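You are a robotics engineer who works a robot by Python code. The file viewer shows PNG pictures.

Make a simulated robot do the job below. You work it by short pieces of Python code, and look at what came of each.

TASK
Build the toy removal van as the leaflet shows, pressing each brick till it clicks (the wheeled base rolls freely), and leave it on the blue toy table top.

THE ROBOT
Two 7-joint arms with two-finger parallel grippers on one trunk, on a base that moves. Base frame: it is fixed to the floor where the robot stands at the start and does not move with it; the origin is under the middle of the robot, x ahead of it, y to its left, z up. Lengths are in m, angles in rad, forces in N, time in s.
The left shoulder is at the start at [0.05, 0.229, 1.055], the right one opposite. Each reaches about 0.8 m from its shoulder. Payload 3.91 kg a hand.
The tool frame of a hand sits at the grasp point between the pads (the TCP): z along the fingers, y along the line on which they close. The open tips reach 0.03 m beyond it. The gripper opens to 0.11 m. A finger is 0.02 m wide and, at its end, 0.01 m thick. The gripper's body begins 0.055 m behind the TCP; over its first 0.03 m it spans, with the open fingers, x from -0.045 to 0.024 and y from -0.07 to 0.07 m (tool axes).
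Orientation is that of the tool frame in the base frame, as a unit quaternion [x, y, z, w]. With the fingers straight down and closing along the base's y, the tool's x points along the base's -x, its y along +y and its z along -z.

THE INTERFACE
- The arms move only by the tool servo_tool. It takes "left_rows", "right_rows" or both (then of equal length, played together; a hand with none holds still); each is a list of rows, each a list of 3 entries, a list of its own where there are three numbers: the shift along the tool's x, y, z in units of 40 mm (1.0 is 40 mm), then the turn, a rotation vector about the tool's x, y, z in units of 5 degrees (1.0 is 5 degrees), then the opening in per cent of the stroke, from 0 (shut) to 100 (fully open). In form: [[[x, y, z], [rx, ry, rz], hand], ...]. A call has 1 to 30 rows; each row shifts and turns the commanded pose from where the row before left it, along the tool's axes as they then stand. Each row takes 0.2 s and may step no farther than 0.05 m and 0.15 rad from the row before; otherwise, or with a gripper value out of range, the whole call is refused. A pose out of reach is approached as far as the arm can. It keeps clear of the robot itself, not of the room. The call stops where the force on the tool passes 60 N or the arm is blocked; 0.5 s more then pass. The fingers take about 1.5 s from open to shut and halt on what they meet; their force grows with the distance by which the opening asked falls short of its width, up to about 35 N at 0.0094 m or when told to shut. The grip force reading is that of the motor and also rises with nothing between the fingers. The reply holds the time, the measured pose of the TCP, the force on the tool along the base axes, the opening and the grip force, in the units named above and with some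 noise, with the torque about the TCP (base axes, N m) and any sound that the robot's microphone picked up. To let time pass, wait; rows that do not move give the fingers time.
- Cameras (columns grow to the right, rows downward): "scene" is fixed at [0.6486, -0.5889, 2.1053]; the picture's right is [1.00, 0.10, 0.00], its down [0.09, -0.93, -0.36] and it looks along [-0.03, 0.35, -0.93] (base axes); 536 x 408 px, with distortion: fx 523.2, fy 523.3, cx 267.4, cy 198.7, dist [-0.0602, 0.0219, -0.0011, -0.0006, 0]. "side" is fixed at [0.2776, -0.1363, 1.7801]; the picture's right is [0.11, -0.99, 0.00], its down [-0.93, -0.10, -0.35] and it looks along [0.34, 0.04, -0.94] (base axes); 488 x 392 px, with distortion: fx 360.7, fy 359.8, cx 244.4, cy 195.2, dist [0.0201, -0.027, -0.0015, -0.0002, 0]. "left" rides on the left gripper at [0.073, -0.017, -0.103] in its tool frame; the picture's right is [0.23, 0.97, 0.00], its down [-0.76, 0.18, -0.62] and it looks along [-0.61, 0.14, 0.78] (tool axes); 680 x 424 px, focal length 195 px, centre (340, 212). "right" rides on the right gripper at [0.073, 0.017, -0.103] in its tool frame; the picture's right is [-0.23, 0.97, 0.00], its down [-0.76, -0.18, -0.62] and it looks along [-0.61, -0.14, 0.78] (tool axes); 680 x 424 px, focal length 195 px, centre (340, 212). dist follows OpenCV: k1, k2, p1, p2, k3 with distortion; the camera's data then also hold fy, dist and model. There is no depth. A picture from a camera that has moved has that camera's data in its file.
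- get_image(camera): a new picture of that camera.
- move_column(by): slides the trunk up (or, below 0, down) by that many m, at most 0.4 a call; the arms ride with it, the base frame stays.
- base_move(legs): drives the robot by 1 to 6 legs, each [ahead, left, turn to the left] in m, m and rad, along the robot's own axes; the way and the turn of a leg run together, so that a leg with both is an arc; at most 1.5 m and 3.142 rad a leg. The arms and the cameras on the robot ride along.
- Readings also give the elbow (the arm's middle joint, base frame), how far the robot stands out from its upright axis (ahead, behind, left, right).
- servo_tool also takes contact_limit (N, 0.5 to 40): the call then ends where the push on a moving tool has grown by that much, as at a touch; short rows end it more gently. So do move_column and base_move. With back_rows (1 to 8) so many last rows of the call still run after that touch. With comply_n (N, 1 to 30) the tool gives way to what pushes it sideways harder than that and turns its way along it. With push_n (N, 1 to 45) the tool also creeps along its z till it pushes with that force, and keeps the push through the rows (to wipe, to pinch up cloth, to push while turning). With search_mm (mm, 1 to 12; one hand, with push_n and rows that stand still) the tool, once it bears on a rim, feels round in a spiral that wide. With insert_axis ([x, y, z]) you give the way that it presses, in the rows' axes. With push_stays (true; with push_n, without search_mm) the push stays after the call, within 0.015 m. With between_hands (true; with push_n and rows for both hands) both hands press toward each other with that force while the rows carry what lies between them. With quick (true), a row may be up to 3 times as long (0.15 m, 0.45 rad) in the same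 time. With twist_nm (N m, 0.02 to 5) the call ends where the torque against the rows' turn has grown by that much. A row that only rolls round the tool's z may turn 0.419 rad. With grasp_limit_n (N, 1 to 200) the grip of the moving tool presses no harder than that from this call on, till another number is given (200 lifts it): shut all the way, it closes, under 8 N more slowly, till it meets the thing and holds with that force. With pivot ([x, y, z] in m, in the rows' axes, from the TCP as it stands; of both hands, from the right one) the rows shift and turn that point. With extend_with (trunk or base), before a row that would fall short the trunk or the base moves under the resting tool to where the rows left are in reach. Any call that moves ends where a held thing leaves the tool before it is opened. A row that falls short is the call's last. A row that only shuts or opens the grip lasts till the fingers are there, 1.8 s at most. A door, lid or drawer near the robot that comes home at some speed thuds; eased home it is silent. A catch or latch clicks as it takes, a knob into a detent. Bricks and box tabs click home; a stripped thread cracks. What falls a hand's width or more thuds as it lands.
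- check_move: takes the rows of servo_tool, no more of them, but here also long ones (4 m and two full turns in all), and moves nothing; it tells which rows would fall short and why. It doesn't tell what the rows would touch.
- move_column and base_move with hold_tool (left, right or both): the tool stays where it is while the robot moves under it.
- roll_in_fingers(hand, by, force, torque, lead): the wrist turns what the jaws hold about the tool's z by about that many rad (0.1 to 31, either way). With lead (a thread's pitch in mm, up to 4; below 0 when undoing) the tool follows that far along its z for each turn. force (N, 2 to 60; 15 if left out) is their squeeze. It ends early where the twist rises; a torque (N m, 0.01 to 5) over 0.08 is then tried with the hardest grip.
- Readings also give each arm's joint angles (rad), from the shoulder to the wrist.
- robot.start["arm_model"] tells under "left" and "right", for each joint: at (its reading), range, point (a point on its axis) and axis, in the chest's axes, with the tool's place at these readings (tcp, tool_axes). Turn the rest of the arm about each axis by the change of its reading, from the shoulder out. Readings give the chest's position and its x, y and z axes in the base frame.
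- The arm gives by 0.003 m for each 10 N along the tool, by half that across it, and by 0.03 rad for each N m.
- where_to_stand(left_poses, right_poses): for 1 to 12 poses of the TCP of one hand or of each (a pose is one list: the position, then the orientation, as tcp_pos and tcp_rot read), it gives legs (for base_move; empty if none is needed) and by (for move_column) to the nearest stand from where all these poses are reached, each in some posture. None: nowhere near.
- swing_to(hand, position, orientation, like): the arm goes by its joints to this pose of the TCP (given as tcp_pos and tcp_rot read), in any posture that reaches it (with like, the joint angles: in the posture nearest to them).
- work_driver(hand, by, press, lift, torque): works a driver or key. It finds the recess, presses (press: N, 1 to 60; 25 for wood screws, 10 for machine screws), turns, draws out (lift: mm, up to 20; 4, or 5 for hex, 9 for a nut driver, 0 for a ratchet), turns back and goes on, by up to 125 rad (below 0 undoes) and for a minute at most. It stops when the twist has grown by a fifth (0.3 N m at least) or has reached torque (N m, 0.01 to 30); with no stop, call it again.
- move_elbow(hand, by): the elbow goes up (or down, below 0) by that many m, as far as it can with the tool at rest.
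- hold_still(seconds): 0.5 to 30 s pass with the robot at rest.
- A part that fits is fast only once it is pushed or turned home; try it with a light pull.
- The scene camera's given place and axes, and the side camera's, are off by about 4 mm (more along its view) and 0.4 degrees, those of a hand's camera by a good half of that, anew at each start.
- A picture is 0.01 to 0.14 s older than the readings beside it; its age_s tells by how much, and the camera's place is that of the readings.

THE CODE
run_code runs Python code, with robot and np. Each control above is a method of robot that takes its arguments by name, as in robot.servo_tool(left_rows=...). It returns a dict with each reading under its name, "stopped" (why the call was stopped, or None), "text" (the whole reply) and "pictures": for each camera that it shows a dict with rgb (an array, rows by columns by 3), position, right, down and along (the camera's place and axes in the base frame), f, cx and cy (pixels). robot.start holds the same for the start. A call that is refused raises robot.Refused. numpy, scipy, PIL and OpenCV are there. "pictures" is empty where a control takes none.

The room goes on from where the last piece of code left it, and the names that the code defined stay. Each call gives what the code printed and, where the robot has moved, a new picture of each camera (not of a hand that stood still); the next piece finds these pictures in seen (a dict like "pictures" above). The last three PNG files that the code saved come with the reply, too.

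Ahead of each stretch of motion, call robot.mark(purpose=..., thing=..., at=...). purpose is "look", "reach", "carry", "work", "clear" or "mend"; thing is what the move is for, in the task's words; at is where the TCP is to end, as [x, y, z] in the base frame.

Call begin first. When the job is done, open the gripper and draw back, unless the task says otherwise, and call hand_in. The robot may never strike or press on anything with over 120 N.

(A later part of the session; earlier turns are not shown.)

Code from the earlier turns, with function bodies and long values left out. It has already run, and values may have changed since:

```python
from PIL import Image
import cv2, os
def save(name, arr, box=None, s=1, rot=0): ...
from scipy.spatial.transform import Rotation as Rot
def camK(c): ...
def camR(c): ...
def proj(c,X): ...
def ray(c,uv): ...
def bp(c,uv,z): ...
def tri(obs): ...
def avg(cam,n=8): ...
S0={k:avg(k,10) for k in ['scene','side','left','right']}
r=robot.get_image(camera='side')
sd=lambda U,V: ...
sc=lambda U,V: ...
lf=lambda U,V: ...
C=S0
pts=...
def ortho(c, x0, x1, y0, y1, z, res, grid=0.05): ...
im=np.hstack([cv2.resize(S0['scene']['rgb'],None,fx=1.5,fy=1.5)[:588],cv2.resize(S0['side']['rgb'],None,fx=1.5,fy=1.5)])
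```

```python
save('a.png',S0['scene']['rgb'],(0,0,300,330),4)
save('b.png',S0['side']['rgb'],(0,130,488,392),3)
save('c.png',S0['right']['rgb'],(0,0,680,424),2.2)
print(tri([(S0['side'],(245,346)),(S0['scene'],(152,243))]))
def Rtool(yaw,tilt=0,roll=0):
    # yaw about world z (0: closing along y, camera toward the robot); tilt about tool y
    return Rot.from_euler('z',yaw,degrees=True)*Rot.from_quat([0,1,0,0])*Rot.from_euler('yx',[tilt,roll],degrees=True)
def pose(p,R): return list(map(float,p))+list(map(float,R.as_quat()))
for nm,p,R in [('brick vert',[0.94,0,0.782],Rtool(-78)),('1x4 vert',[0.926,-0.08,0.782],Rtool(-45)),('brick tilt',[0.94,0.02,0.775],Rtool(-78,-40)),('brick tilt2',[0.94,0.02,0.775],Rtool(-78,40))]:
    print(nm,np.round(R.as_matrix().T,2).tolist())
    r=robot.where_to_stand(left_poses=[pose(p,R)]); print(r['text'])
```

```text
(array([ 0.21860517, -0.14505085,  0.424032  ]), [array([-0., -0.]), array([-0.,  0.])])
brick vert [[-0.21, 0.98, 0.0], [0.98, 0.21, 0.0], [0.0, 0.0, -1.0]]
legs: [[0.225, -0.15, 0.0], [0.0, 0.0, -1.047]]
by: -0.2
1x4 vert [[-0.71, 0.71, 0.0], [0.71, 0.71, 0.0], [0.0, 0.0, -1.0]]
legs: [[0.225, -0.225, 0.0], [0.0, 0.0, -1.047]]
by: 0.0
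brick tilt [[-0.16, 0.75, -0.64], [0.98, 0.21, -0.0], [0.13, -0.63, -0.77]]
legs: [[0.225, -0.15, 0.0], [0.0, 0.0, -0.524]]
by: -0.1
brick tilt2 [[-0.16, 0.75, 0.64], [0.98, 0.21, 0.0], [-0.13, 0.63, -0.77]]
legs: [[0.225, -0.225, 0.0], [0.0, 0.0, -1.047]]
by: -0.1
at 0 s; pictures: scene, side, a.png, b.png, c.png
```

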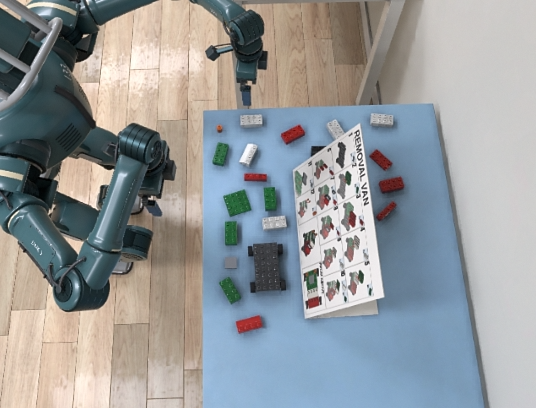

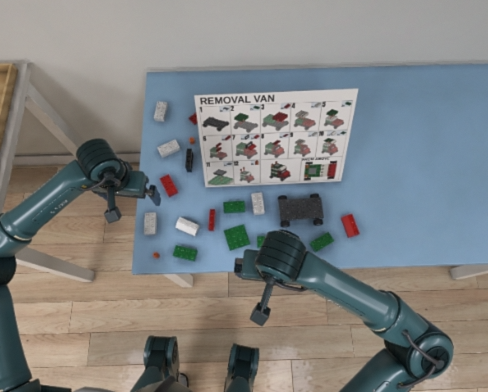

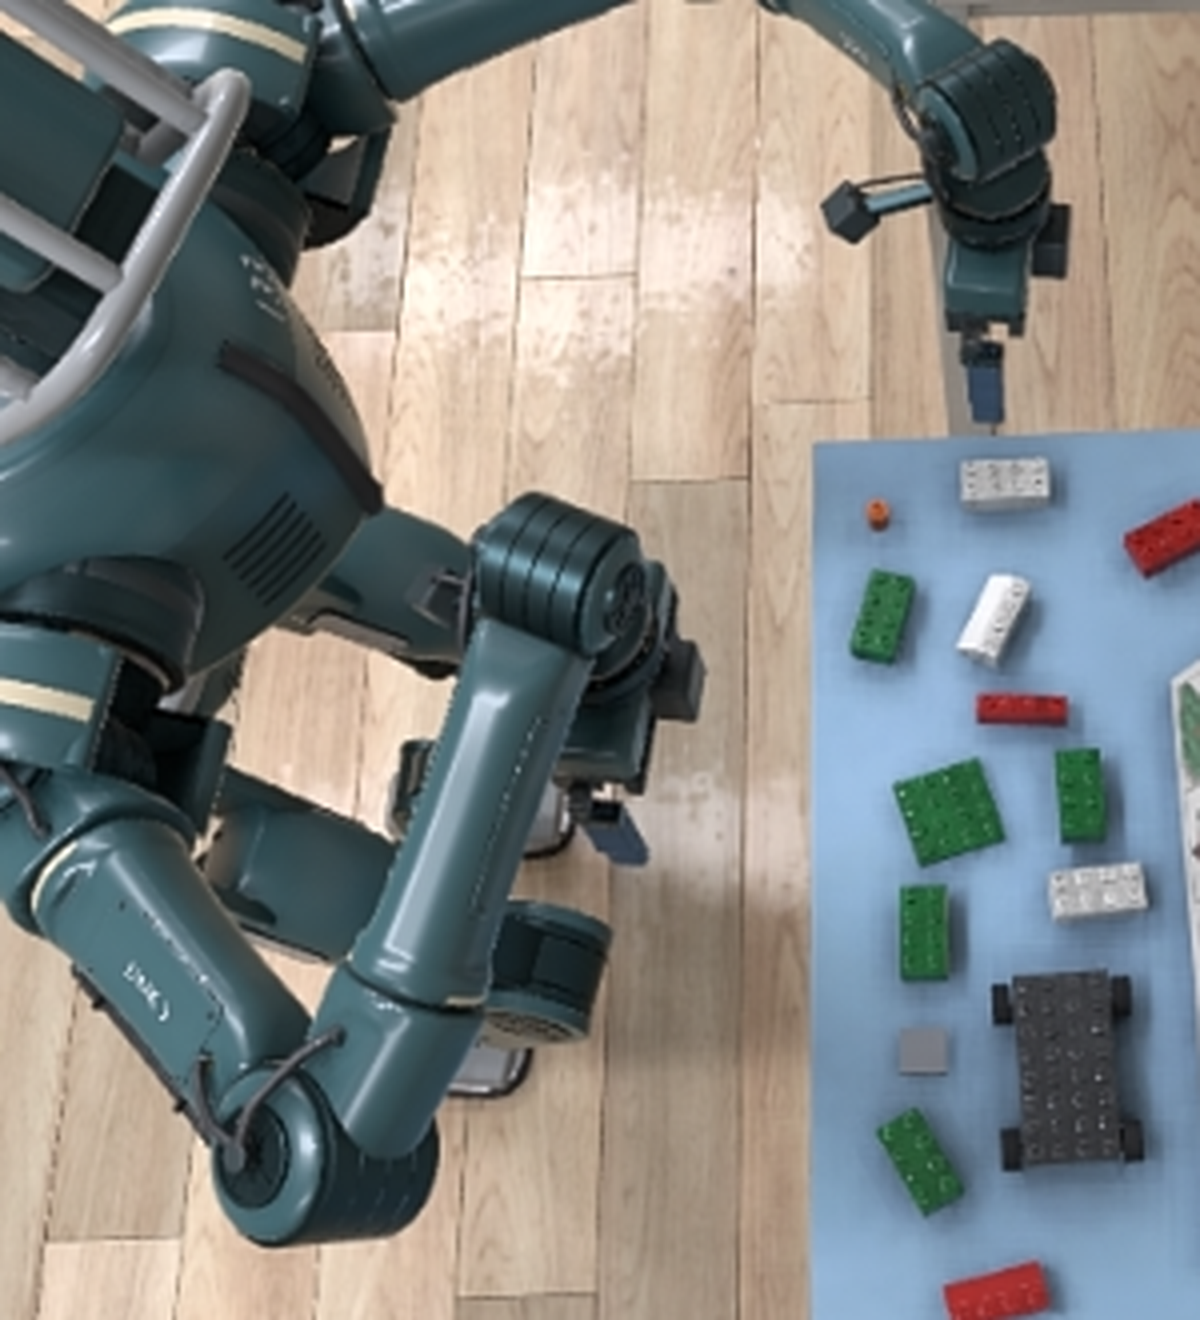

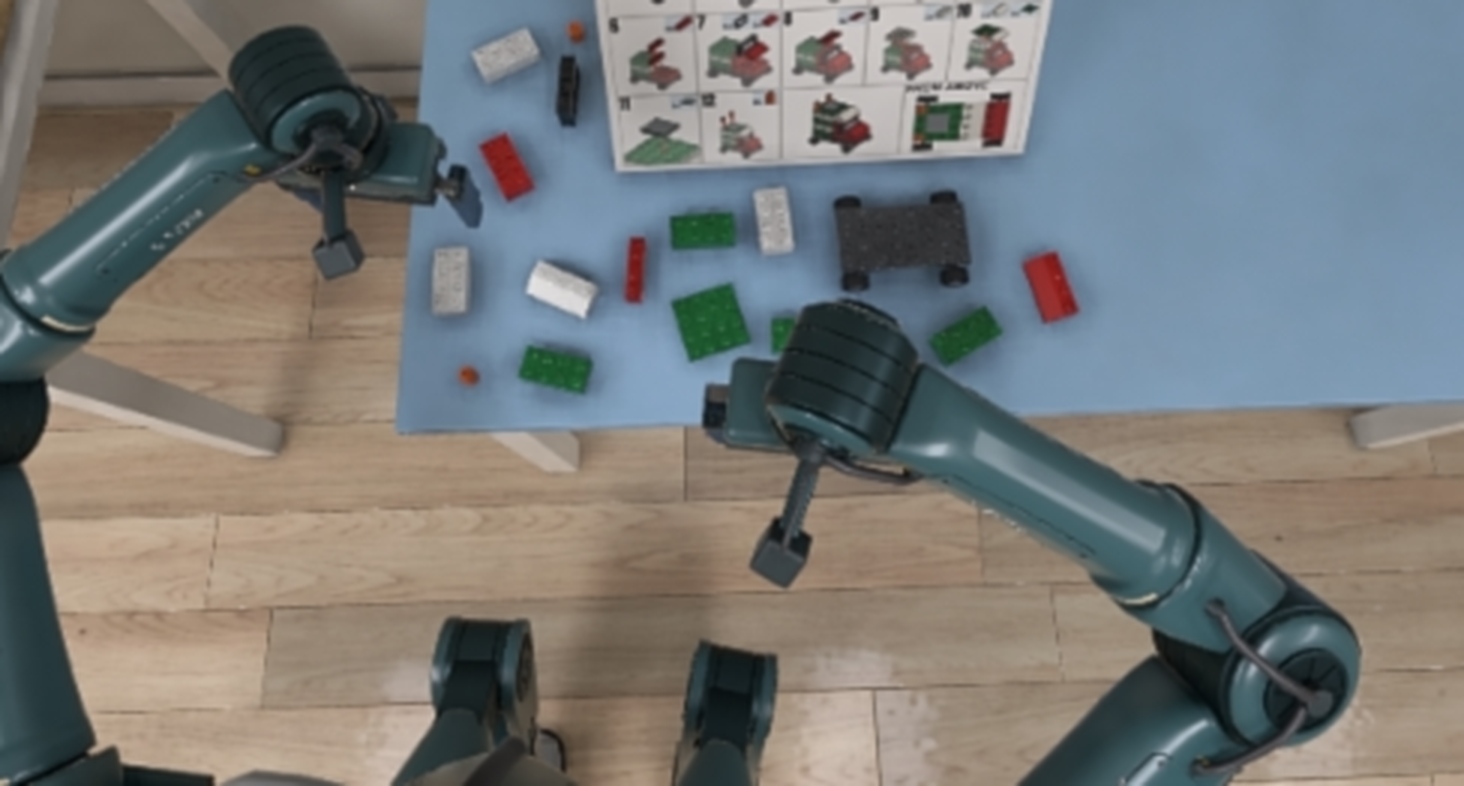

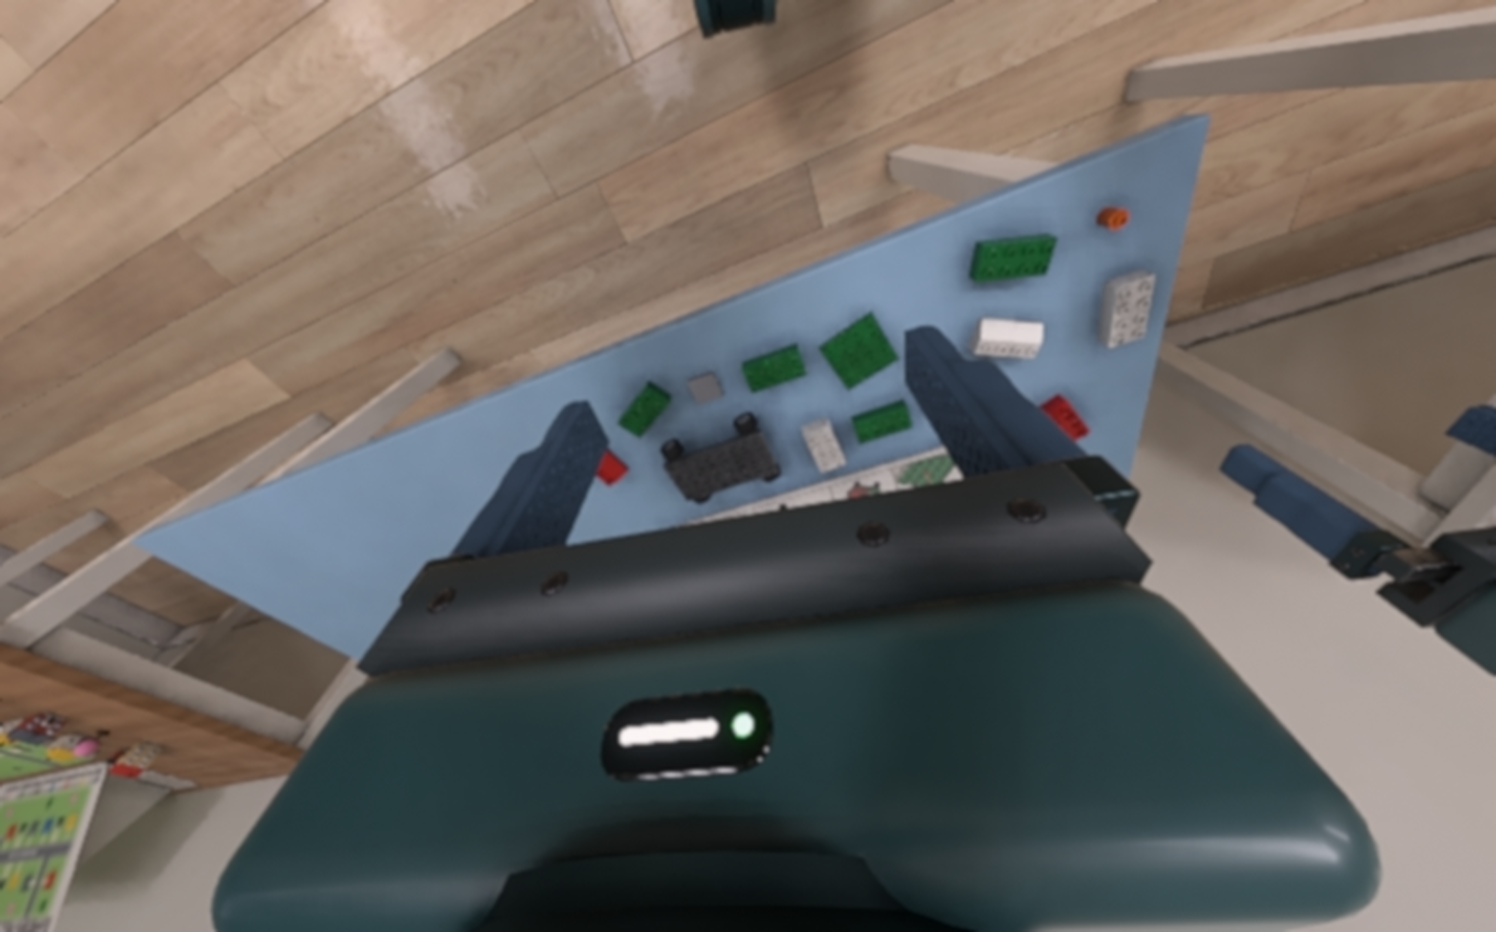

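```python
AM=robot.start['arm_model']
def rodr(a,t):
    K=np.array([[0,-a[2],a[1]],[a[2],0,-a[0]],[-a[1],a[0],0]]); return np.eye(3)+np.sin(t)*K+(1-np.cos(t))*K@K
AMn={h:dict(at=np.array(m['at']),rng=np.array(m['range']),pt=np.array(m['point']),ax=np.array([np.array(a)/np.linalg.norm(a) for a in m['axis']]),tcp=np.array(m['tcp']),R=np.array(m['tool_axes']).T) for h,m in AM.items()}
def fk(h,q,stance=(0,0,0,1.055)):
    m=AMn[h]; c,s=np.cos(stance[2]),np.sin(stance[2])
    R=np.array([[c,-s,0],[s,c,0],[0,0,1.]]); t=np.array([stance[0],stance[1],stance[3]],float)
    P=[];A=[]
    for i in range(7):
        P.append(R@m['pt'][i]+t); A.append(R@m['ax'][i])
        Ri=rodr(m['ax'][i],q[i]-m['at'][i]); t=t+R@(m['pt'][i]-Ri@m['pt'][i]); R=R@Ri
    return R@m['tcp']+t,R@m['R'],np.array(P),np.array(A)
LB=np.array([0.665,0.025,0.747]); LR=np.array([0.7314,-0.3871,0.747]); LT=np.array([0.8121,0.0489,1.007])
le1=(LR-LB); lL1=np.linalg.norm(le1); le1/=lL1; le2=LT-LB; le2-=le1*(le2@le1); lL2=np.linalg.norm(le2); le2/=lL2
def dleaf(X):
    d=X-LB; a=np.clip(d@le1,-0.004,lL1+.004); b=np.clip(d@le2,0,lL2+.003)
    return np.linalg.norm(d-np.outer(a,le1)-np.outer(b,le2),axis=1)
def hand_spheres(h):
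    sg=-1 if h=='left' else 1
    L=[(0,y,z,0.027) for y in (-.05,-.025,0,.025,.05) for z in (-.075,-.095)]
    L+=[(0,0,-.13,.04),(0,0,-.16,.04),(0,0,-.19,.047),(.073,sg*.017,-.108,.024),(.05,sg*.012,-.125,.015),(-.03,0,-.1,.022)]
    L+=[(0,y,z,.013) for y in (-.055,.055) for z in (-.04,-.02,0,.02)]
    return np.array(L)
HS={h:hand_spheres(h) for h in ('left','right')}
def spheres(h,q,st):
    p,R,P,A=fk(h,q,st)
    H=HS[h]; X=[p+H[:,:3]@R.T]; r=[H[:,3]]
    t=np.linspace(0,1,11)[:,None]
    X.append(P[5]+(P[4]-P[5])*t); r.append(np.linspace(.03,.038,11))
    X.append(P[4]+(P[3]-P[4])*t[::3]); r.append(np.full(4,.042))
    X.append(P[3:4]); r.append([.068])
    X.append(P[3]+(P[1]-P[3])*t[::2]); r.append(np.full(6,.05))
    return np.vstack(X),np.concatenate(r)
def clear(h,q,st):
    X,r=spheres(h,q,st); return (dleaf(X)-r).min()
def ik(h,p,R,st,q0,it=60,elb=None):
    q=np.array(q0,float); m=AMn[h]; Rm=R.as_matrix() if hasattr(R,'as_matrix') else R
    for i in range(it):
        pp,RR,P,A=fk(h,q,st)
        e=np.r_[p-pp,0.2*cv2.Rodrigues(Rm@RR.T)[0].ravel()]
        J=np.vstack([np.cross(A,pp-P).T,0.2*A.T])
        if elb is not None:
            Je=np.zeros(7); Je[:3]=np.cross(A[:3],P[3]-P[:3])[:,2]
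            J=np.vstack([J,0.1*Je]); e=np.r_[e,0.1*(elb-P[3,2])]
        if np.linalg.norm(e)<2e-5: break
        dq=J.T@np.linalg.solve(J@J.T+1e-5*np.eye(len(e)),e)
        dq*=min(1,0.3/np.abs(dq).max()); q=np.clip(q+dq,m['rng'][:,0]+.02,m['rng'][:,1]-.02)
    return q,np.linalg.norm(e[:6])
qL0=np.array(robot.start['left_joint angles']); qR0=np.array(robot.start['right_joint angles'])
print(fk('left',qL0)[0],fk('right',qR0)[0])
def best(h,p,R,st,q0):
    out=[]
    q,e=ik(h,np.array(p),R,st,q0)
    if e>1e-3: return None
    z=fk(h,q,st)[2][3,2]
    for dz in np.arange(-.12,.121,.03):
        q2,e=ik(h,np.array(p),R,st,q,elb=z+dz,it=25); q2,e=ik(h,np.array(p),R,st,q2,it=15)
        if e<1e-3: out.append((clear(h,q2,st),q2))
    return max(out,key=lambda a:a[0]) if out else None
import time; t0=time.time()
for st in [(0.25,-0.05,-0.52,1.055),(0.25,-0.05,-0.52,1.15),(0.25,-0.15,-0.52,1.15),(0.25,-0.15,-0.8,1.15),(0.25,-0.05,-0.8,1.055),(0.25,-0.2,-0.8,1.2),(0.25,0.05,-0.8,1.055),(0.3,-0.1,-0.52,1.2)]:
    s=str(st)
    for nm,p,yaw in [('brick',[0.94,0,0.752],-78),('1x4',[0.926,-0.08,0.752],-45),('plate',[0.907,0.072,0.748],-132)]:
        s+='\n   '+nm
        for tilt in (0,-15,-30,-45,-60):
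            R=Rtool(yaw,tilt); pp=np.array(p)-R.apply([0,0,.027])
            b=best('left',pp,R,st,qL0)
            s+='  %d:%s'%(tilt,'--' if b is None else '%.3f'%b[0])
    print(s)
print(time.time()-t0)
```

```text
[0.53276312 0.16025772 0.99400988] [ 0.37654803 -0.17753946  1.070036  ]
(0.25, -0.05, -0.52, 1.055)
   brick  0:--  -15:--  -30:--  -45:--  -60:--
   1x4  0:--  -15:-0.007  -30:0.001  -45:0.005  -60:0.010
   plate  0:--  -15:--  -30:--  -45:--  -60:--
(0.25, -0.05, -0.52, 1.15)
   brick  0:--  -15:--  -30:--  -45:--  -60:--
   1x4  0:--  -15:-0.016  -30:-0.011  -45:0.003  -60:0.010
   plate  0:--  -15:--  -30:--  -45:--  -60:--
(0.25, -0.15, -0.52, 1.15)
   brick  0:--  -15:--  -30:--  -45:--  -60:--
   1x4  0:--  -15:--  -30:--  -45:-0.007  -60:0.010
   plate  0:--  -15:--  -30:--  -45:--  -60:--
(0.25, -0.15, -0.8, 1.15)
   brick  0:--  -15:--  -30:--  -45:0.091  -60:--
   1x4  0:--  -15:--  -30:-0.026  -45:--  -60:--
   plate  0:--  -15:--  -30:--  -45:--  -60:--
(0.25, -0.05, -0.8, 1.055)
   brick  0:--  -15:--  -30:--  -45:--  -60:--
   1x4  0:-0.002  -15:0.003  -30:0.004  -45:0.005  -60:--
   plate  0:--  -15:--  -30:--  -45:--  -60:--
(0.25, -0.2, -0.8, 1.2)
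   brick  0:--  -15:--  -30:--  -45:--  -60:--
   1x4  0:--  -15:--  -30:--  -45:--  -60:--
   plate  0:--  -15:--  -30:--  -45:--  -60:--
(0.25, 0.05, -0.8, 1.055)
   brick  0:--  -15:--  -30:--  -45:--  -60:--
   1x4  0:0.007  -15:0.015  -30:0.011  -45:0.005  -60:--
   plate  0:--  -15:--  -30:--  -45:--  -60:--
(0.3, -0.1, -0.52, 1.2)
   brick  0:--  -15:--  -30:--  -45:--  -60:--
   1x4  0:--  -15:0.007  -30:-0.013  -45:0.001  -60:0.010
   plate  0:--  -15:--  -30:--  -45:--  -60:--
8.900267362594604
at 0 s; pictures: none, as the robot has not moved
```

```python
def seedq(h,yaw,st):
    q=(qL0 if h=='left' else qR0).copy()
    d=np.radians(yaw)-st[2]*0.3
    q[6]=np.clip(q[6]+(d if h=='left' else -d),-2.9,2.9); return q
t0=time.time()
for st in [(0.25,-0.05,-0.52,1.055),(0.25,0.0,-0.52,1.0),(0.25,0.05,-0.8,1.055),(0.25,0.1,-0.8,1.0),(0.28,0.0,-0.52,1.1),(0.28,0.0,-0.8,1.1),(0.28,0.05,-0.8,1.15),(0.28,0.1,-0.8,1.1),(0.28,0.1,-1.05,1.1),(0.3,-0.1,-0.52,1.2),(0.3,-0.2,-0.8,1.2)]:
    s=str(st)
    for nm,p,yaw in [('brick',[0.94,0,0.752],102),('1x4',[0.926,-0.08,0.752],135),('plate',[0.907,0.072,0.748],48)]:
        s+='\n   '+nm
        for tilt in (-15,0,15,30,45,60):
            R=Rtool(yaw,tilt); pp=np.array(p)-R.apply([0,0,.027])
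            b=best('left',pp,R,st,seedq('left',yaw,st))
            s+='  %d:%s'%(tilt,'--' if b is None else '%.3f'%b[0])
    print(s)
print(time.time()-t0, Rtool(102,30).apply([0,0,1]))
```

```text
(0.25, -0.05, -0.52, 1.055)
   brick  -15:-0.009  0:0.021  15:0.054  30:0.089  45:0.113  60:0.127
   1x4  -15:--  0:-0.007  15:-0.005  30:0.001  45:0.005  60:0.010
   plate  -15:0.020  0:0.057  15:0.097  30:0.119  45:--  60:--
(0.25, 0.0, -0.52, 1.0)
   brick  -15:-0.011  0:0.033  15:0.066  30:0.089  45:0.113  60:0.127
   1x4  -15:--  0:-0.019  15:0.007  30:0.011  45:0.005  60:0.010
   plate  -15:0.024  0:0.059  15:0.100  30:0.125  45:0.093  60:--
(0.25, 0.05, -0.8, 1.055)
   brick  -15:0.019  0:0.047  15:0.072  30:0.089  45:0.113  60:0.127
   1x4  -15:-0.019  0:0.008  15:0.015  30:0.011  45:0.005  60:--
   plate  -15:0.024  0:0.059  15:0.100  30:0.125  45:0.156  60:--
(0.25, 0.1, -0.8, 1.0)
   brick  -15:0.026  0:0.057  15:0.077  30:0.089  45:0.113  60:0.127
   1x4  -15:--  0:0.011  15:0.025  30:0.011  45:0.005  60:0.010
   plate  -15:0.024  0:0.059  15:0.100  30:0.125  45:0.156  60:0.161
(0.28, 0.0, -0.52, 1.1)
   brick  -15:0.010  0:0.033  15:0.063  30:0.089  45:0.113  60:0.127
   1x4  -15:--  0:0.007  15:0.001  30:0.006  45:0.005  60:0.010
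   plate  -15:0.024  0:0.059  15:0.100  30:0.125  45:0.116  60:--
(0.28, 0.0, -0.8, 1.1)
   brick  -15:0.040  0:0.046  15:0.068  30:0.089  45:0.113  60:0.127
   1x4  -15:0.030  0:0.030  15:0.012  30:0.011  45:0.005  60:--
   plate  -15:0.024  0:0.059  15:0.100  30:0.125  45:0.156  60:0.063
(0.28, 0.05, -0.8, 1.15)
   brick  -15:0.041  0:0.052  15:0.068  30:0.089  45:0.113  60:0.127
   1x4  -15:0.014  0:0.030  15:0.013  30:0.009  45:0.005  60:--
   plate  -15:0.024  0:0.059  15:0.100  30:0.125  45:0.156  60:--
(0.28, 0.1, -0.8, 1.1)
   brick  -15:0.030  0:0.054  15:0.077  30:0.089  45:0.113  60:0.127
   1x4  -15:-0.033  0:0.021  15:0.019  30:0.011  45:0.005  60:--
   plate  -15:0.024  0:0.059  15:0.100  30:0.125  45:0.156  60:0.146
(0.28, 0.1, -1.05, 1.1)
   brick  -15:0.051  0:0.060  15:0.077  30:0.089  45:0.113  60:--
   1x4  -15:0.036  0:0.038  15:0.026  30:0.011  45:0.005  60:--
   plate  -15:0.024  0:0.059  15:0.100  30:0.125  45:0.156  60:0.166
(0.3, -0.1, -0.52, 1.2)
   brick  -15:0.036  0:0.044  15:0.046  30:0.077  45:0.112  60:0.127
   1x4  -15:0.021  0:0.027  15:0.007  30:-0.013  45:0.001  60:0.010
   plate  -15:0.009  0:0.048  15:0.085  30:0.098  45:--  60:--
(0.3, -0.2, -0.8, 1.2)
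   brick  -15:0.046  0:0.041  15:0.035  30:0.050  45:0.077  60:0.063
   1x4  -15:0.050  0:0.032  15:0.011  30:-0.026  45:--  60:--
   plate  -15:0.009  0:0.041  15:0.061  30:0.047  45:--  60:--
26.996655464172363 [ 0.10395585 -0.4890738  -0.8660254 ]
at 0 s; pictures: none, as the robot has not moved
```

```python
for p in [(0.94,0,0.782),(0.98,0,0.782),(1.01,0,0.782),(1.04,0,0.782),(1.0,-0.5,0.782),(1.04,-0.5,0.782),(1.08,-0.5,0.782),(1.12,-0.5,0.782)]:
    r=robot.where_to_stand(left_poses=[pose(p,Rtool(102))]); print(p,r['text'].replace('\n',' '))
r=robot.where_to_stand(left_poses=[pose((0.94,0,0.782),Rtool(102)),pose((0.926,-0.08,0.782),Rtool(135)),pose((0.618,-0.26,0.82),Rtool(99))],right_poses=[pose((0.587,-0.415,0.782),Rtool(-70))]); print(r['text'])
for p in [(0.98,0,0.782),(1.04,-0.5,0.782)]:
    r=robot.where_to_stand(left_poses=[pose(p,Rtool(102))],right_poses=[pose((p[0],p[1]-0.4,p[2]),Rtool(-90))]); print(p,r['text'].replace('\n',' '))
```

```text
(0.94, 0, 0.782) legs: [[0.225, -0.15, 0.0], [0.0, 0.0, -1.047]] by: -0.2
(0.98, 0, 0.782) legs: [[0.225, -0.15, 0.0], [0.0, 0.0, -1.047]] by: -0.2
(1.01, 0, 0.782) legs: [[0.225, -0.15, 0.0], [0.0, 0.0, -1.047]] by: -0.2
(1.04, 0, 0.782) legs: None by: None
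(1.0, -0.5, 0.782) legs: [[0.3, -0.525, 0.0], [0.0, 0.0, -1.047]] by: -0.2
(1.04, -0.5, 0.782) legs: [[0.3, -0.525, 0.0], [0.0, 0.0, -1.047]] by: -0.2
(1.08, -0.5, 0.782) legs: [[0.3, -0.525, 0.0], [0.0, 0.0, -1.047]] by: -0.2
(1.12, -0.5, 0.782) legs: None by: None
legs: [[0.225, -0.15, 0.0], [0.0, 0.0, -0.524]]
by: -0.1
(0.98, 0, 0.782) legs: None by: None
(1.04, -0.5, 0.782) legs: None by: None
at 0 s; pictures: scene, side
```

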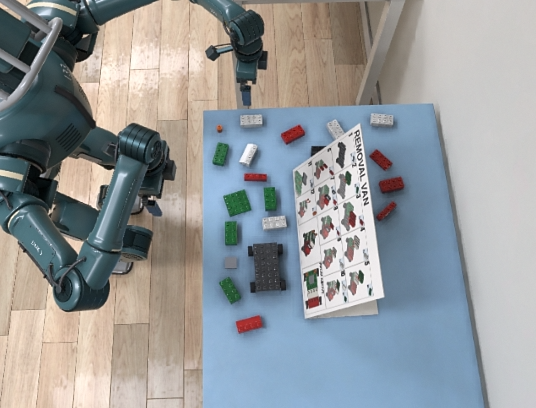

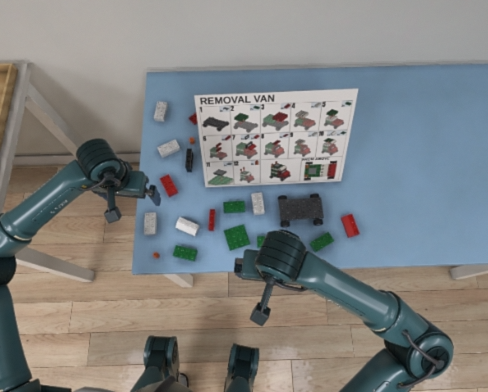

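```python
def leafview(c,a0=0,a1=0.42,b0=0,b1=0.30,res=0.0003):
    A,B=np.meshgrid(np.arange(a0,a1,res),np.arange(b1,b0,-res))
    X=LB+A.reshape(-1,1)*le1+B.reshape(-1,1)*le2
    uv=proj(c,X).astype(np.float32)
    return cv2.remap(c['rgb'],uv[:,0].reshape(A.shape),uv[:,1].reshape(A.shape),cv2.INTER_LANCZOS4)
Image.fromarray(leafview(S0['left'])).save('a.png')
Image.fromarray(leafview(S0['scene'])).save('b.png')
parts={'G1':(0.455,0.052,-5),'G2':(0.607,-0.072,9),'G3':(0.513,-0.18,4),'G4':(0.528,-0.335,33),'R1':(0.655,0.133,122),'R2':(0.94,0,102),
'W1':(0.627,-0.14,100),'W2':(0.78,0.163,33),'W3':(0.91,0.205,88),'W4':(0.531,0.167,96),'r1':(0.562,-0.012,93),'r2':(0.926,-0.08,135),'win':(0.745,0.088,97),
'rs':(0.587,-0.415,110),'rp':(0.907,0.072,48),'ws':(0.535,0.055,-16),'gp':(0.518,-0.09,25),'tile':(0.52,-0.262,4),'o1':(0.441,0.135,0),'o2':(0.822,0.095,90),'vanL':(0.613,-0.235,9),'vanA':(0.622,-0.29,99)}
for st in [(0.235,0.0,-1.05,1.18),(0.235,0.0,-0.87,1.12),(0.24,-0.05,-1.05,1.18),(0.17,-0.05,-0.3,1.1)]:
    s=str(st)+'\n'
    for nm,(x,y,yaw) in parts.items():
        z=0.86 if 'van' in nm else 0.78
        b=best('left',[x,y,z],Rtool(yaw),st,seedq('left',yaw,st))
        if b is None: s+=' %s:--'%nm
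        else:
            m=np.minimum(b[1]-AMn['left']['rng'][:,0],AMn['left']['rng'][:,1]-b[1])
            s+=' %s:%.3f(j%d %.2f)'%(nm,b[0],m.argmin()+1,m.min())
    print(s)
```

```text
(0.235, 0.0, -1.05, 1.18)
 G1:-- G2:0.061(j3 0.02) G3:0.138(j3 0.11) G4:0.158(j3 0.21) R1:0.027(j5 0.02) R2:0.042(j3 0.02) W1:0.001(j3 0.02) W2:0.045(j7 0.52) W3:0.138(j3 0.09) W4:-- r1:0.041(j4 0.08) r2:0.028(j3 0.02) win:-0.008(j5 0.02) rs:0.081(j3 0.02) rp:0.048(j3 0.02) ws:-- gp:0.123(j4 0.16) tile:0.155(j3 0.21) o1:-- o2:0.005(j1 0.26) vanL:0.114(j3 0.19) vanA:0.066(j6 0.72)
(0.235, 0.0, -0.87, 1.12)
 G1:-- G2:0.061(j3 0.02) G3:0.101(j3 0.33) G4:0.158(j3 0.33) R1:0.027(j5 0.02) R2:0.032(j3 0.02) W1:0.001(j4 0.44) W2:0.045(j3 0.18) W3:0.138(j3 0.10) W4:-- r1:-- r2:0.017(j3 0.02) win:-0.008(j4 0.41) rs:0.081(j3 0.02) rp:0.055(j6 0.53) ws:-- gp:0.087(j4 0.12) tile:0.129(j3 0.36) o1:-- o2:0.005(j4 0.70) vanL:0.114(j3 0.39) vanA:0.066(j3 0.54)
(0.24, -0.05, -1.05, 1.18)
 G1:-- G2:0.061(j4 0.16) G3:0.131(j3 0.02) G4:0.158(j3 0.21) R1:0.027(j5 0.02) R2:0.038(j3 0.02) W1:0.001(j3 0.02) W2:0.045(j7 0.10) W3:0.138(j3 0.19) W4:-- r1:0.041(j4 0.03) r2:0.028(j3 0.02) win:-0.008(j5 0.02) rs:0.081(j6 0.74) rp:0.042(j3 0.04) ws:-- gp:0.136(j5 0.05) tile:0.145(j3 0.16) o1:-- o2:0.005(j3 0.31) vanL:0.114(j3 0.26) vanA:0.066(j3 0.19)
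(0.17, -0.05, -0.3, 1.1)
 G1:0.200(j4 0.04) G2:0.061(j6 0.16) G3:0.165(j2 0.52) G4:0.158(j2 0.08) R1:0.027(j4 0.63) R2:-- W1:0.001(j6 0.59) W2:0.045(j3 0.18) W3:-- W4:0.151(j4 0.18) r1:0.041(j4 0.45) r2:-- win:-0.008(j6 0.54) rs:-- rp:-- ws:0.126(j4 0.26) gp:0.136(j4 0.50) tile:0.171(j2 0.25) o1:-- o2:0.005(j6 0.52) vanL:0.114(j6 0.47) vanA:0.066(j2 0.25)
at 0 s; pictures: a.png, b.png
```

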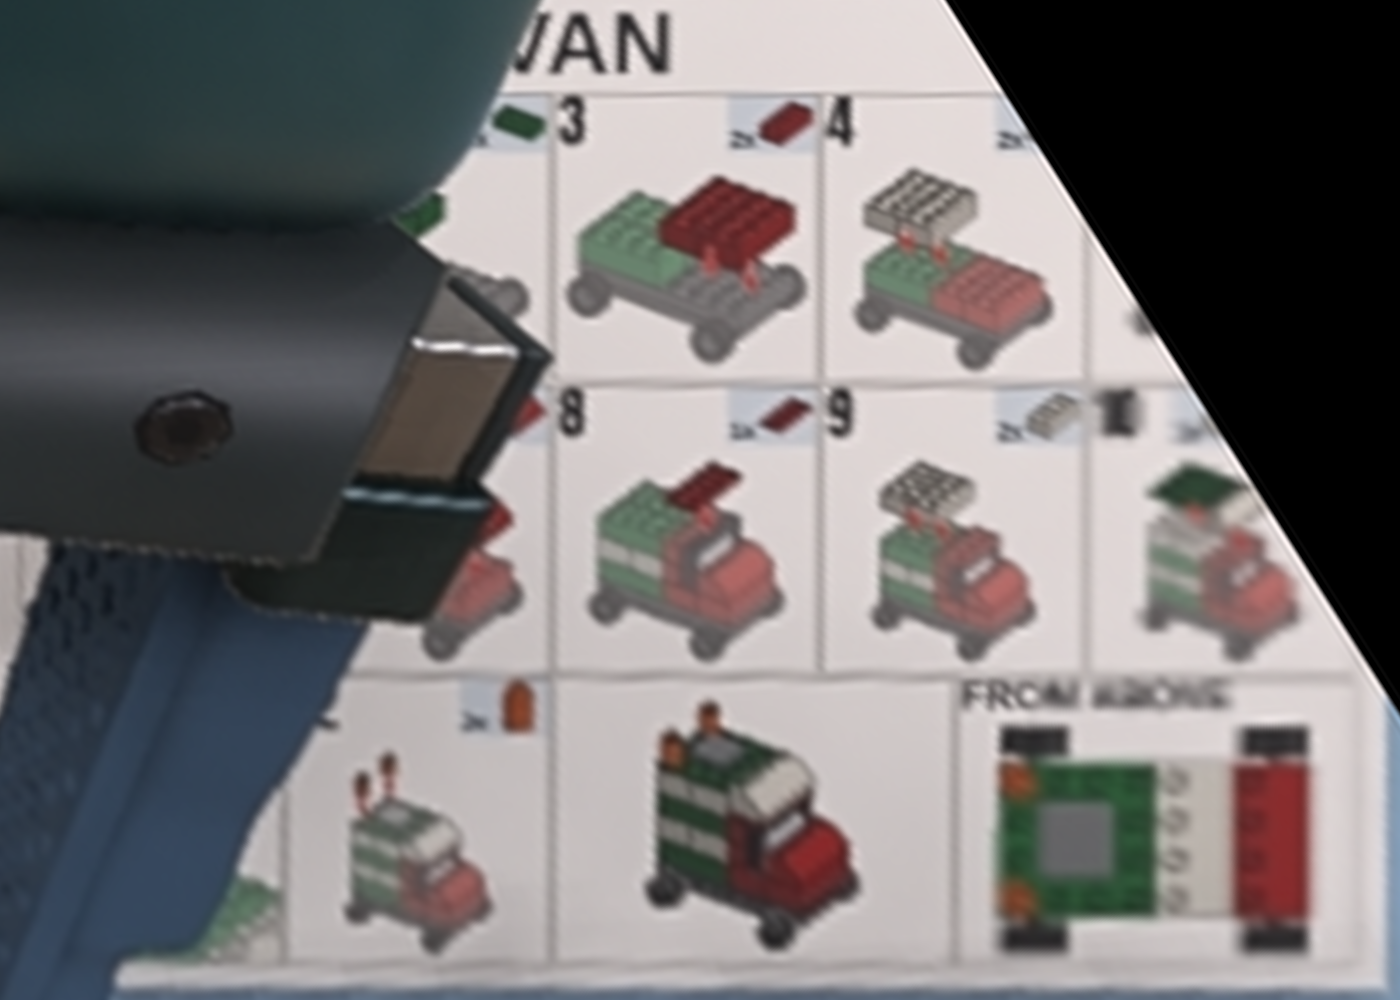

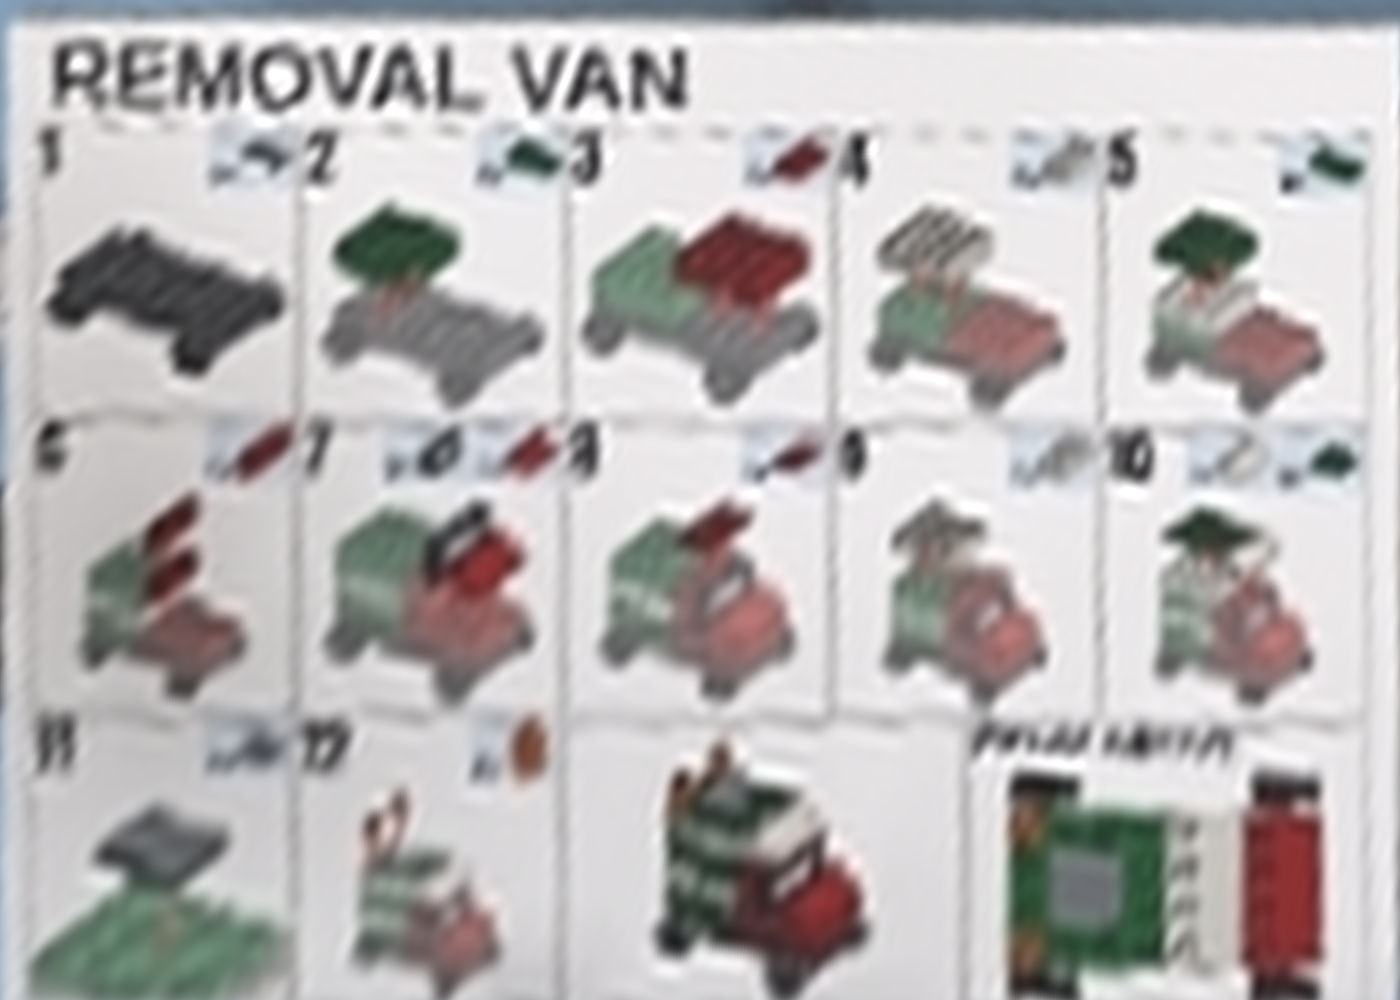

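```python
from scipy.spatial.transform import Slerp
from scipy.interpolate import PchipInterpolator
ST={'r':robot.start}
LOG=[]
def upd(r):
    if 'left_tcp_pos' in r: ST['r']=r
    return r
def cur(h='left'):
    r=ST['r']; return np.array(r[h+'_tcp_pos'],float),Rot.from_quat(r[h+'_tcp_rot'])
def stance():
    r=ST['r']; c=r['chest position']; a=np.array(r['chest axes']); return (c[0],c[1],np.arctan2(a[0][1],a[0][0]),c[2])
def yawof(R):
    y=R.apply([0,1,0]); return np.degrees(np.arctan2(-y[0],y[1]))
OPEN={'left':100.,'right':100.}
def show(r,h='left'):
    p,R=np.array(r[h+'_tcp_pos']),Rot.from_quat(r[h+'_tcp_rot'])
    print('t',r['time'],'p',np.round(p,4),'yaw %.2f'%yawof(R),'z',np.round(R.apply([0,0,1])[:2],4),'F',r[h+'_wrist_force'],'T',r[h+'_torque'],'w',r[h+'_width'],'g',r[h+'_grip_force'],'elb',r[h+'_elbow'],'q',r[h+'_joint angles'],'stop',r['stopped'])
    known=('time','left_','right_','trunk travel','robot x','stands out','chest ')
    for l in r['text'].split('\n'):
        if not l.startswith(known): print('   >>',l)
def path(W,v=0.04,w=7.0,ease=True,vend=0.3):
    # W: list of (x,y,z,yaw,tilt,open%), first = start; smooth path through them; returns poses
    W=np.array(W,float)
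    d=np.maximum(np.linalg.norm(np.diff(W[:,:3],axis=0),axis=1)/v,np.linalg.norm(np.diff(W[:,3:5],axis=0),axis=1)/w)+1e-3
    s=np.r_[0,np.cumsum(d)]
    f=PchipInterpolator(s,W,axis=0)
    ss=np.linspace(0,s[-1],600); Q=f(ss)
    dd=np.maximum(np.linalg.norm(np.diff(Q[:,:3],axis=0),axis=1)/v,np.linalg.norm(np.diff(Q[:,3:5],axis=0),axis=1)/w)+1e-7
    L=np.r_[0,np.cumsum(dd)]
    if ease:
        sp=np.minimum(1,np.minimum(np.sqrt(0.3**2+L*0.8),np.sqrt(vend**2+(L[-1]-L)*0.6)))
        T=np.r_[0,np.cumsum(dd/sp[1:])]
    else: T=L
    n=max(1,int(np.ceil(T[-1]-1e-3)))
    return f(np.interp(np.linspace(0,T[-1],n+1),T,ss))
def torows(Q,p0,R0):
    rows=[];p,R=p0,R0
    for q in Q[1:]:
        R1=Rtool(q[3],q[4]); d=R.inv().apply(q[:3]-p)/0.04; w=np.degrees((R.inv()*R1).as_rotvec())/5
        rows.append([[float(x) for x in d],[float(x) for x in w],float(np.clip(q[5],0,100))]); p,R=q[:3],R1
    return rows
CMD={'left':np.r_[cur('left')[0],0,0,100.],'right':np.r_[cur('right')[0],0,0,100.]}
def sim(Q,h='left',st=None,q=None):
    st=st or stance(); q=np.array(ST['r'][h+'_joint angles']) if q is None else q; out=[]
    for x in Q:
        q,e=ik(h,x[:3],Rtool(x[3],x[4]),st,q); out.append((clear(h,q,st),e))
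    out=np.array(out); return round(out[:,0].min(),3),int(out[:,0].argmin()),round(out[:,1].max(),4),np.round(q,2)
def go(W,h='left',dry=False,v=0.04,w=7.0,vend=0.3,still=0,**kw):
    Q=path([CMD[h]]+list(W),v,w,vend=vend)
    rows=torows(Q,Q[0,:3],Rtool(Q[0,3],Q[0,4]))+[[[0,0,0],[0,0,0],float(Q[-1,5])]]*still
    if dry:
        print(len(rows),'rows; model',sim(Q,h))
        if len(rows)<=30: print(robot.check_move(**{h+'_rows':rows})['text'])
        return
    while rows:
        n=len(rows) if len(rows)<=30 else min(30,len(rows)-4)
        r=upd(robot.servo_tool(**{h+'_rows':rows[:n]},**kw)); rows=rows[n:]
        if r['stopped']: break
    CMD[h]=Q[-1].copy(); show(r,h)
    print('   err mm',np.round((cur(h)[0]-CMD[h][:3])*1000,2),'rot',np.round(np.degrees((cur(h)[1]*Rtool(*CMD[h][3:5]).inv()).as_rotvec()),2))
    return r
VIEWS=[]
def snap(h='left',n=6,tag=''):
    c=avg(h,n); del c['all']; c['tcp'],c['R']=cur(h); c['tag']=tag; c['hand']=h; c['w']=ST['r'][h+'_width']; c['q']=ST['r'][h+'_joint angles']; VIEWS.append(c); return c
c=S0['left']; c['tcp'],c['R']=cur('left'); c['tag']='start'; c['hand']='left'; c['w']=.11; VIEWS.append(c)
W=[(0.455,0.052,0.835,-5,0,75)]
go(W,dry=True)
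robot.mark(purpose='reach',thing='green 2x4 brick',at=[0.455,0.052,0.835])
r=go(W)
print(r['pictures'].keys())
c=snap(tag='G1 hover')
print(c['R'].inv().apply(c['position']-c['tcp']))
save('a.png',c['rgb'],(100,0,600,300),3)
```

```text
7 rows; model (np.float64(0.208), 5, np.float64(0.0), array([ 1.45,  0.4 , -1.52,  1.65, -1.68,  1.59, -1.98]))
every row is in reach
t 2.2 p [0.457  0.0511 0.8356] yaw -4.93 z [0.0022 0.0039] F [0.3, -0.6, -1.0] T [-0.01, -0.01, -0.02] w 0.0828 g 0.0 elb [0.3416, 0.329, 1.0339] q [1.501, 0.394, -1.578, 1.646, -1.641, 1.545, -1.974] stop None
   >> left joints allow a turn about the tool's z of: [0.873, -5.061]
   err mm [ 2.  -0.9  0.6] rot [ 0.22 -0.12  0.07]
dict_keys([])
[ 0.07260966 -0.01439192 -0.10249239]
at 2 s; pictures: scene, left, side, a.png
```

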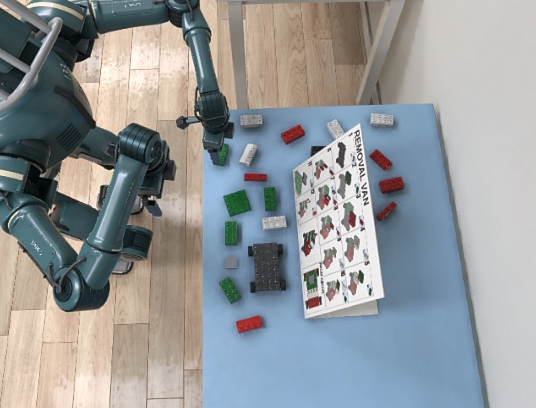

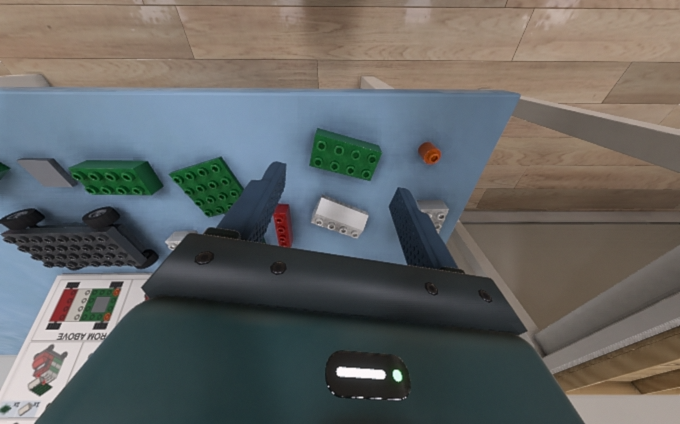

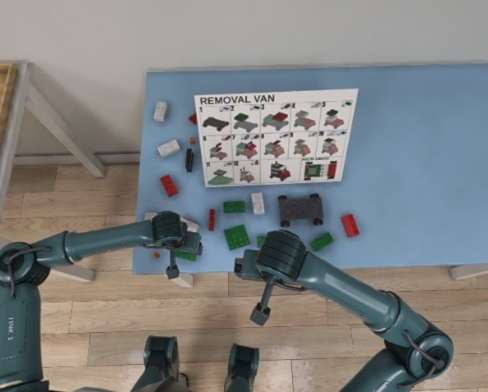

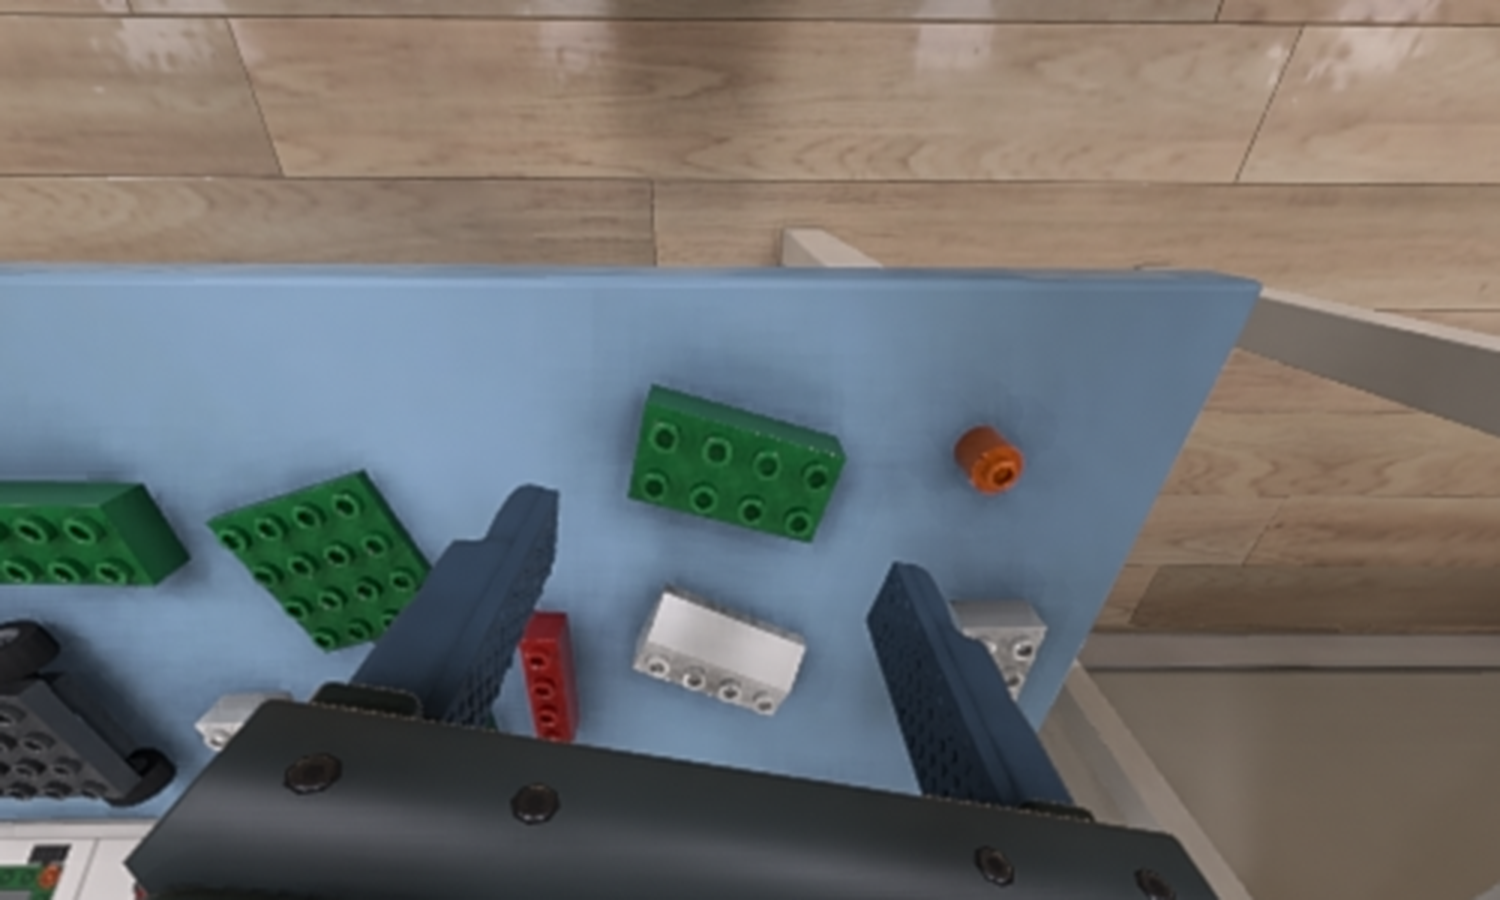

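```python
for c in VIEWS:
    print(c['position'],c['right'],c['down'],c['along'])
    print(' rel',c['R'].inv().apply(c['position']-c['tcp']), np.round(c['R'].inv().apply(camR(c)),4).tolist())
print(r['text'])
print(fk('left',r['left_joint angles'],stance())[0])
g=robot.get_image(camera='left'); print(g.keys())
save('a.png',VIEWS[-1]['rgb'],(295,115,455,245),9)
save('b.png',VIEWS[0]['rgb'],(230,0,370,150),9)
save('c.png',seen['left']['rgb'],(295,115,455,245),9)
try:
    import numba; print('numba')
except Exception as e: print(e)
print(os.cpu_count())
```

```text
[0.459  0.142  1.0974] [-0.2279  0.9737 -0.0013] [0.7614 0.1791 0.6231] [ 0.607   0.1411 -0.7821]
 rel [ 0.0741561  -0.01824856 -0.10384856] [[0.2299, 0.9732, 0.0008], [-0.7622, 0.1806, -0.6216], [-0.6051, 0.1423, 0.7833]]
[0.3832 0.0426 0.9379] [-0.1451  0.9894  0.0034] [0.7708 0.1108 0.6274] [ 0.6204  0.0937 -0.7787]
 rel [ 0.07260966 -0.01439192 -0.10249239] [[0.2296, 0.9733, 0.0001], [-0.7595, 0.1792, -0.6253], [-0.6086, 0.1435, 0.7804]]
time: 2.2
left_tcp_pos: [0.457, 0.0511, 0.8356]
left_tcp_rot: [0.043, 0.999, 0.002, 0.001]
left_wrist_force: [0.3, -0.6, -1.0]
left_torque: [-0.01, -0.01, -0.02]
left_width: 0.0828
left_grip_force: 0.0
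left_joint angles: [1.501, 0.394, -1.578, 1.646, -1.641, 1.545, -1.974]
left_elbow: [0.3416, 0.329, 1.0339]
right_tcp_pos: [0.377, -0.1776, 1.0702]
right_tcp_rot: [0.0, 1.0, 0.0, 0.0]
right_wrist_force: [-0.3, -0.2, -0.3]
right_torque: [0.0, 0.0, -0.02]
right_width: 0.11
right_grip_force: 0.1
right_joint angles: [1.841, 0.754, -1.208, 1.892, -1.178, 2.009, -1.878]
right_elbow: [0.278, -0.4267, 1.1262]
left joints allow a turn about the tool's z of: [0.873, -5.061]
trunk travel left (down, up): [-0.275, 0.228]
robot x, y, heading: [-0.0012, -0.0015, -0.001]
stands out: [0.502, 0.295, 0.386, 0.496]
chest position: [-0.0007, -0.0005, 1.0561]
chest axes: [[1.0, 0.0, 0.0], [0.0, 1.0, 0.0], [0.0, 0.0, 1.0]]
[0.45552304 0.05120537 0.83535931]
dict_keys(['stopped', 'text', 'taken', 'pictures'])
No module named 'numba'
2
at 2 s; pictures: a.png, b.png, c.png
```

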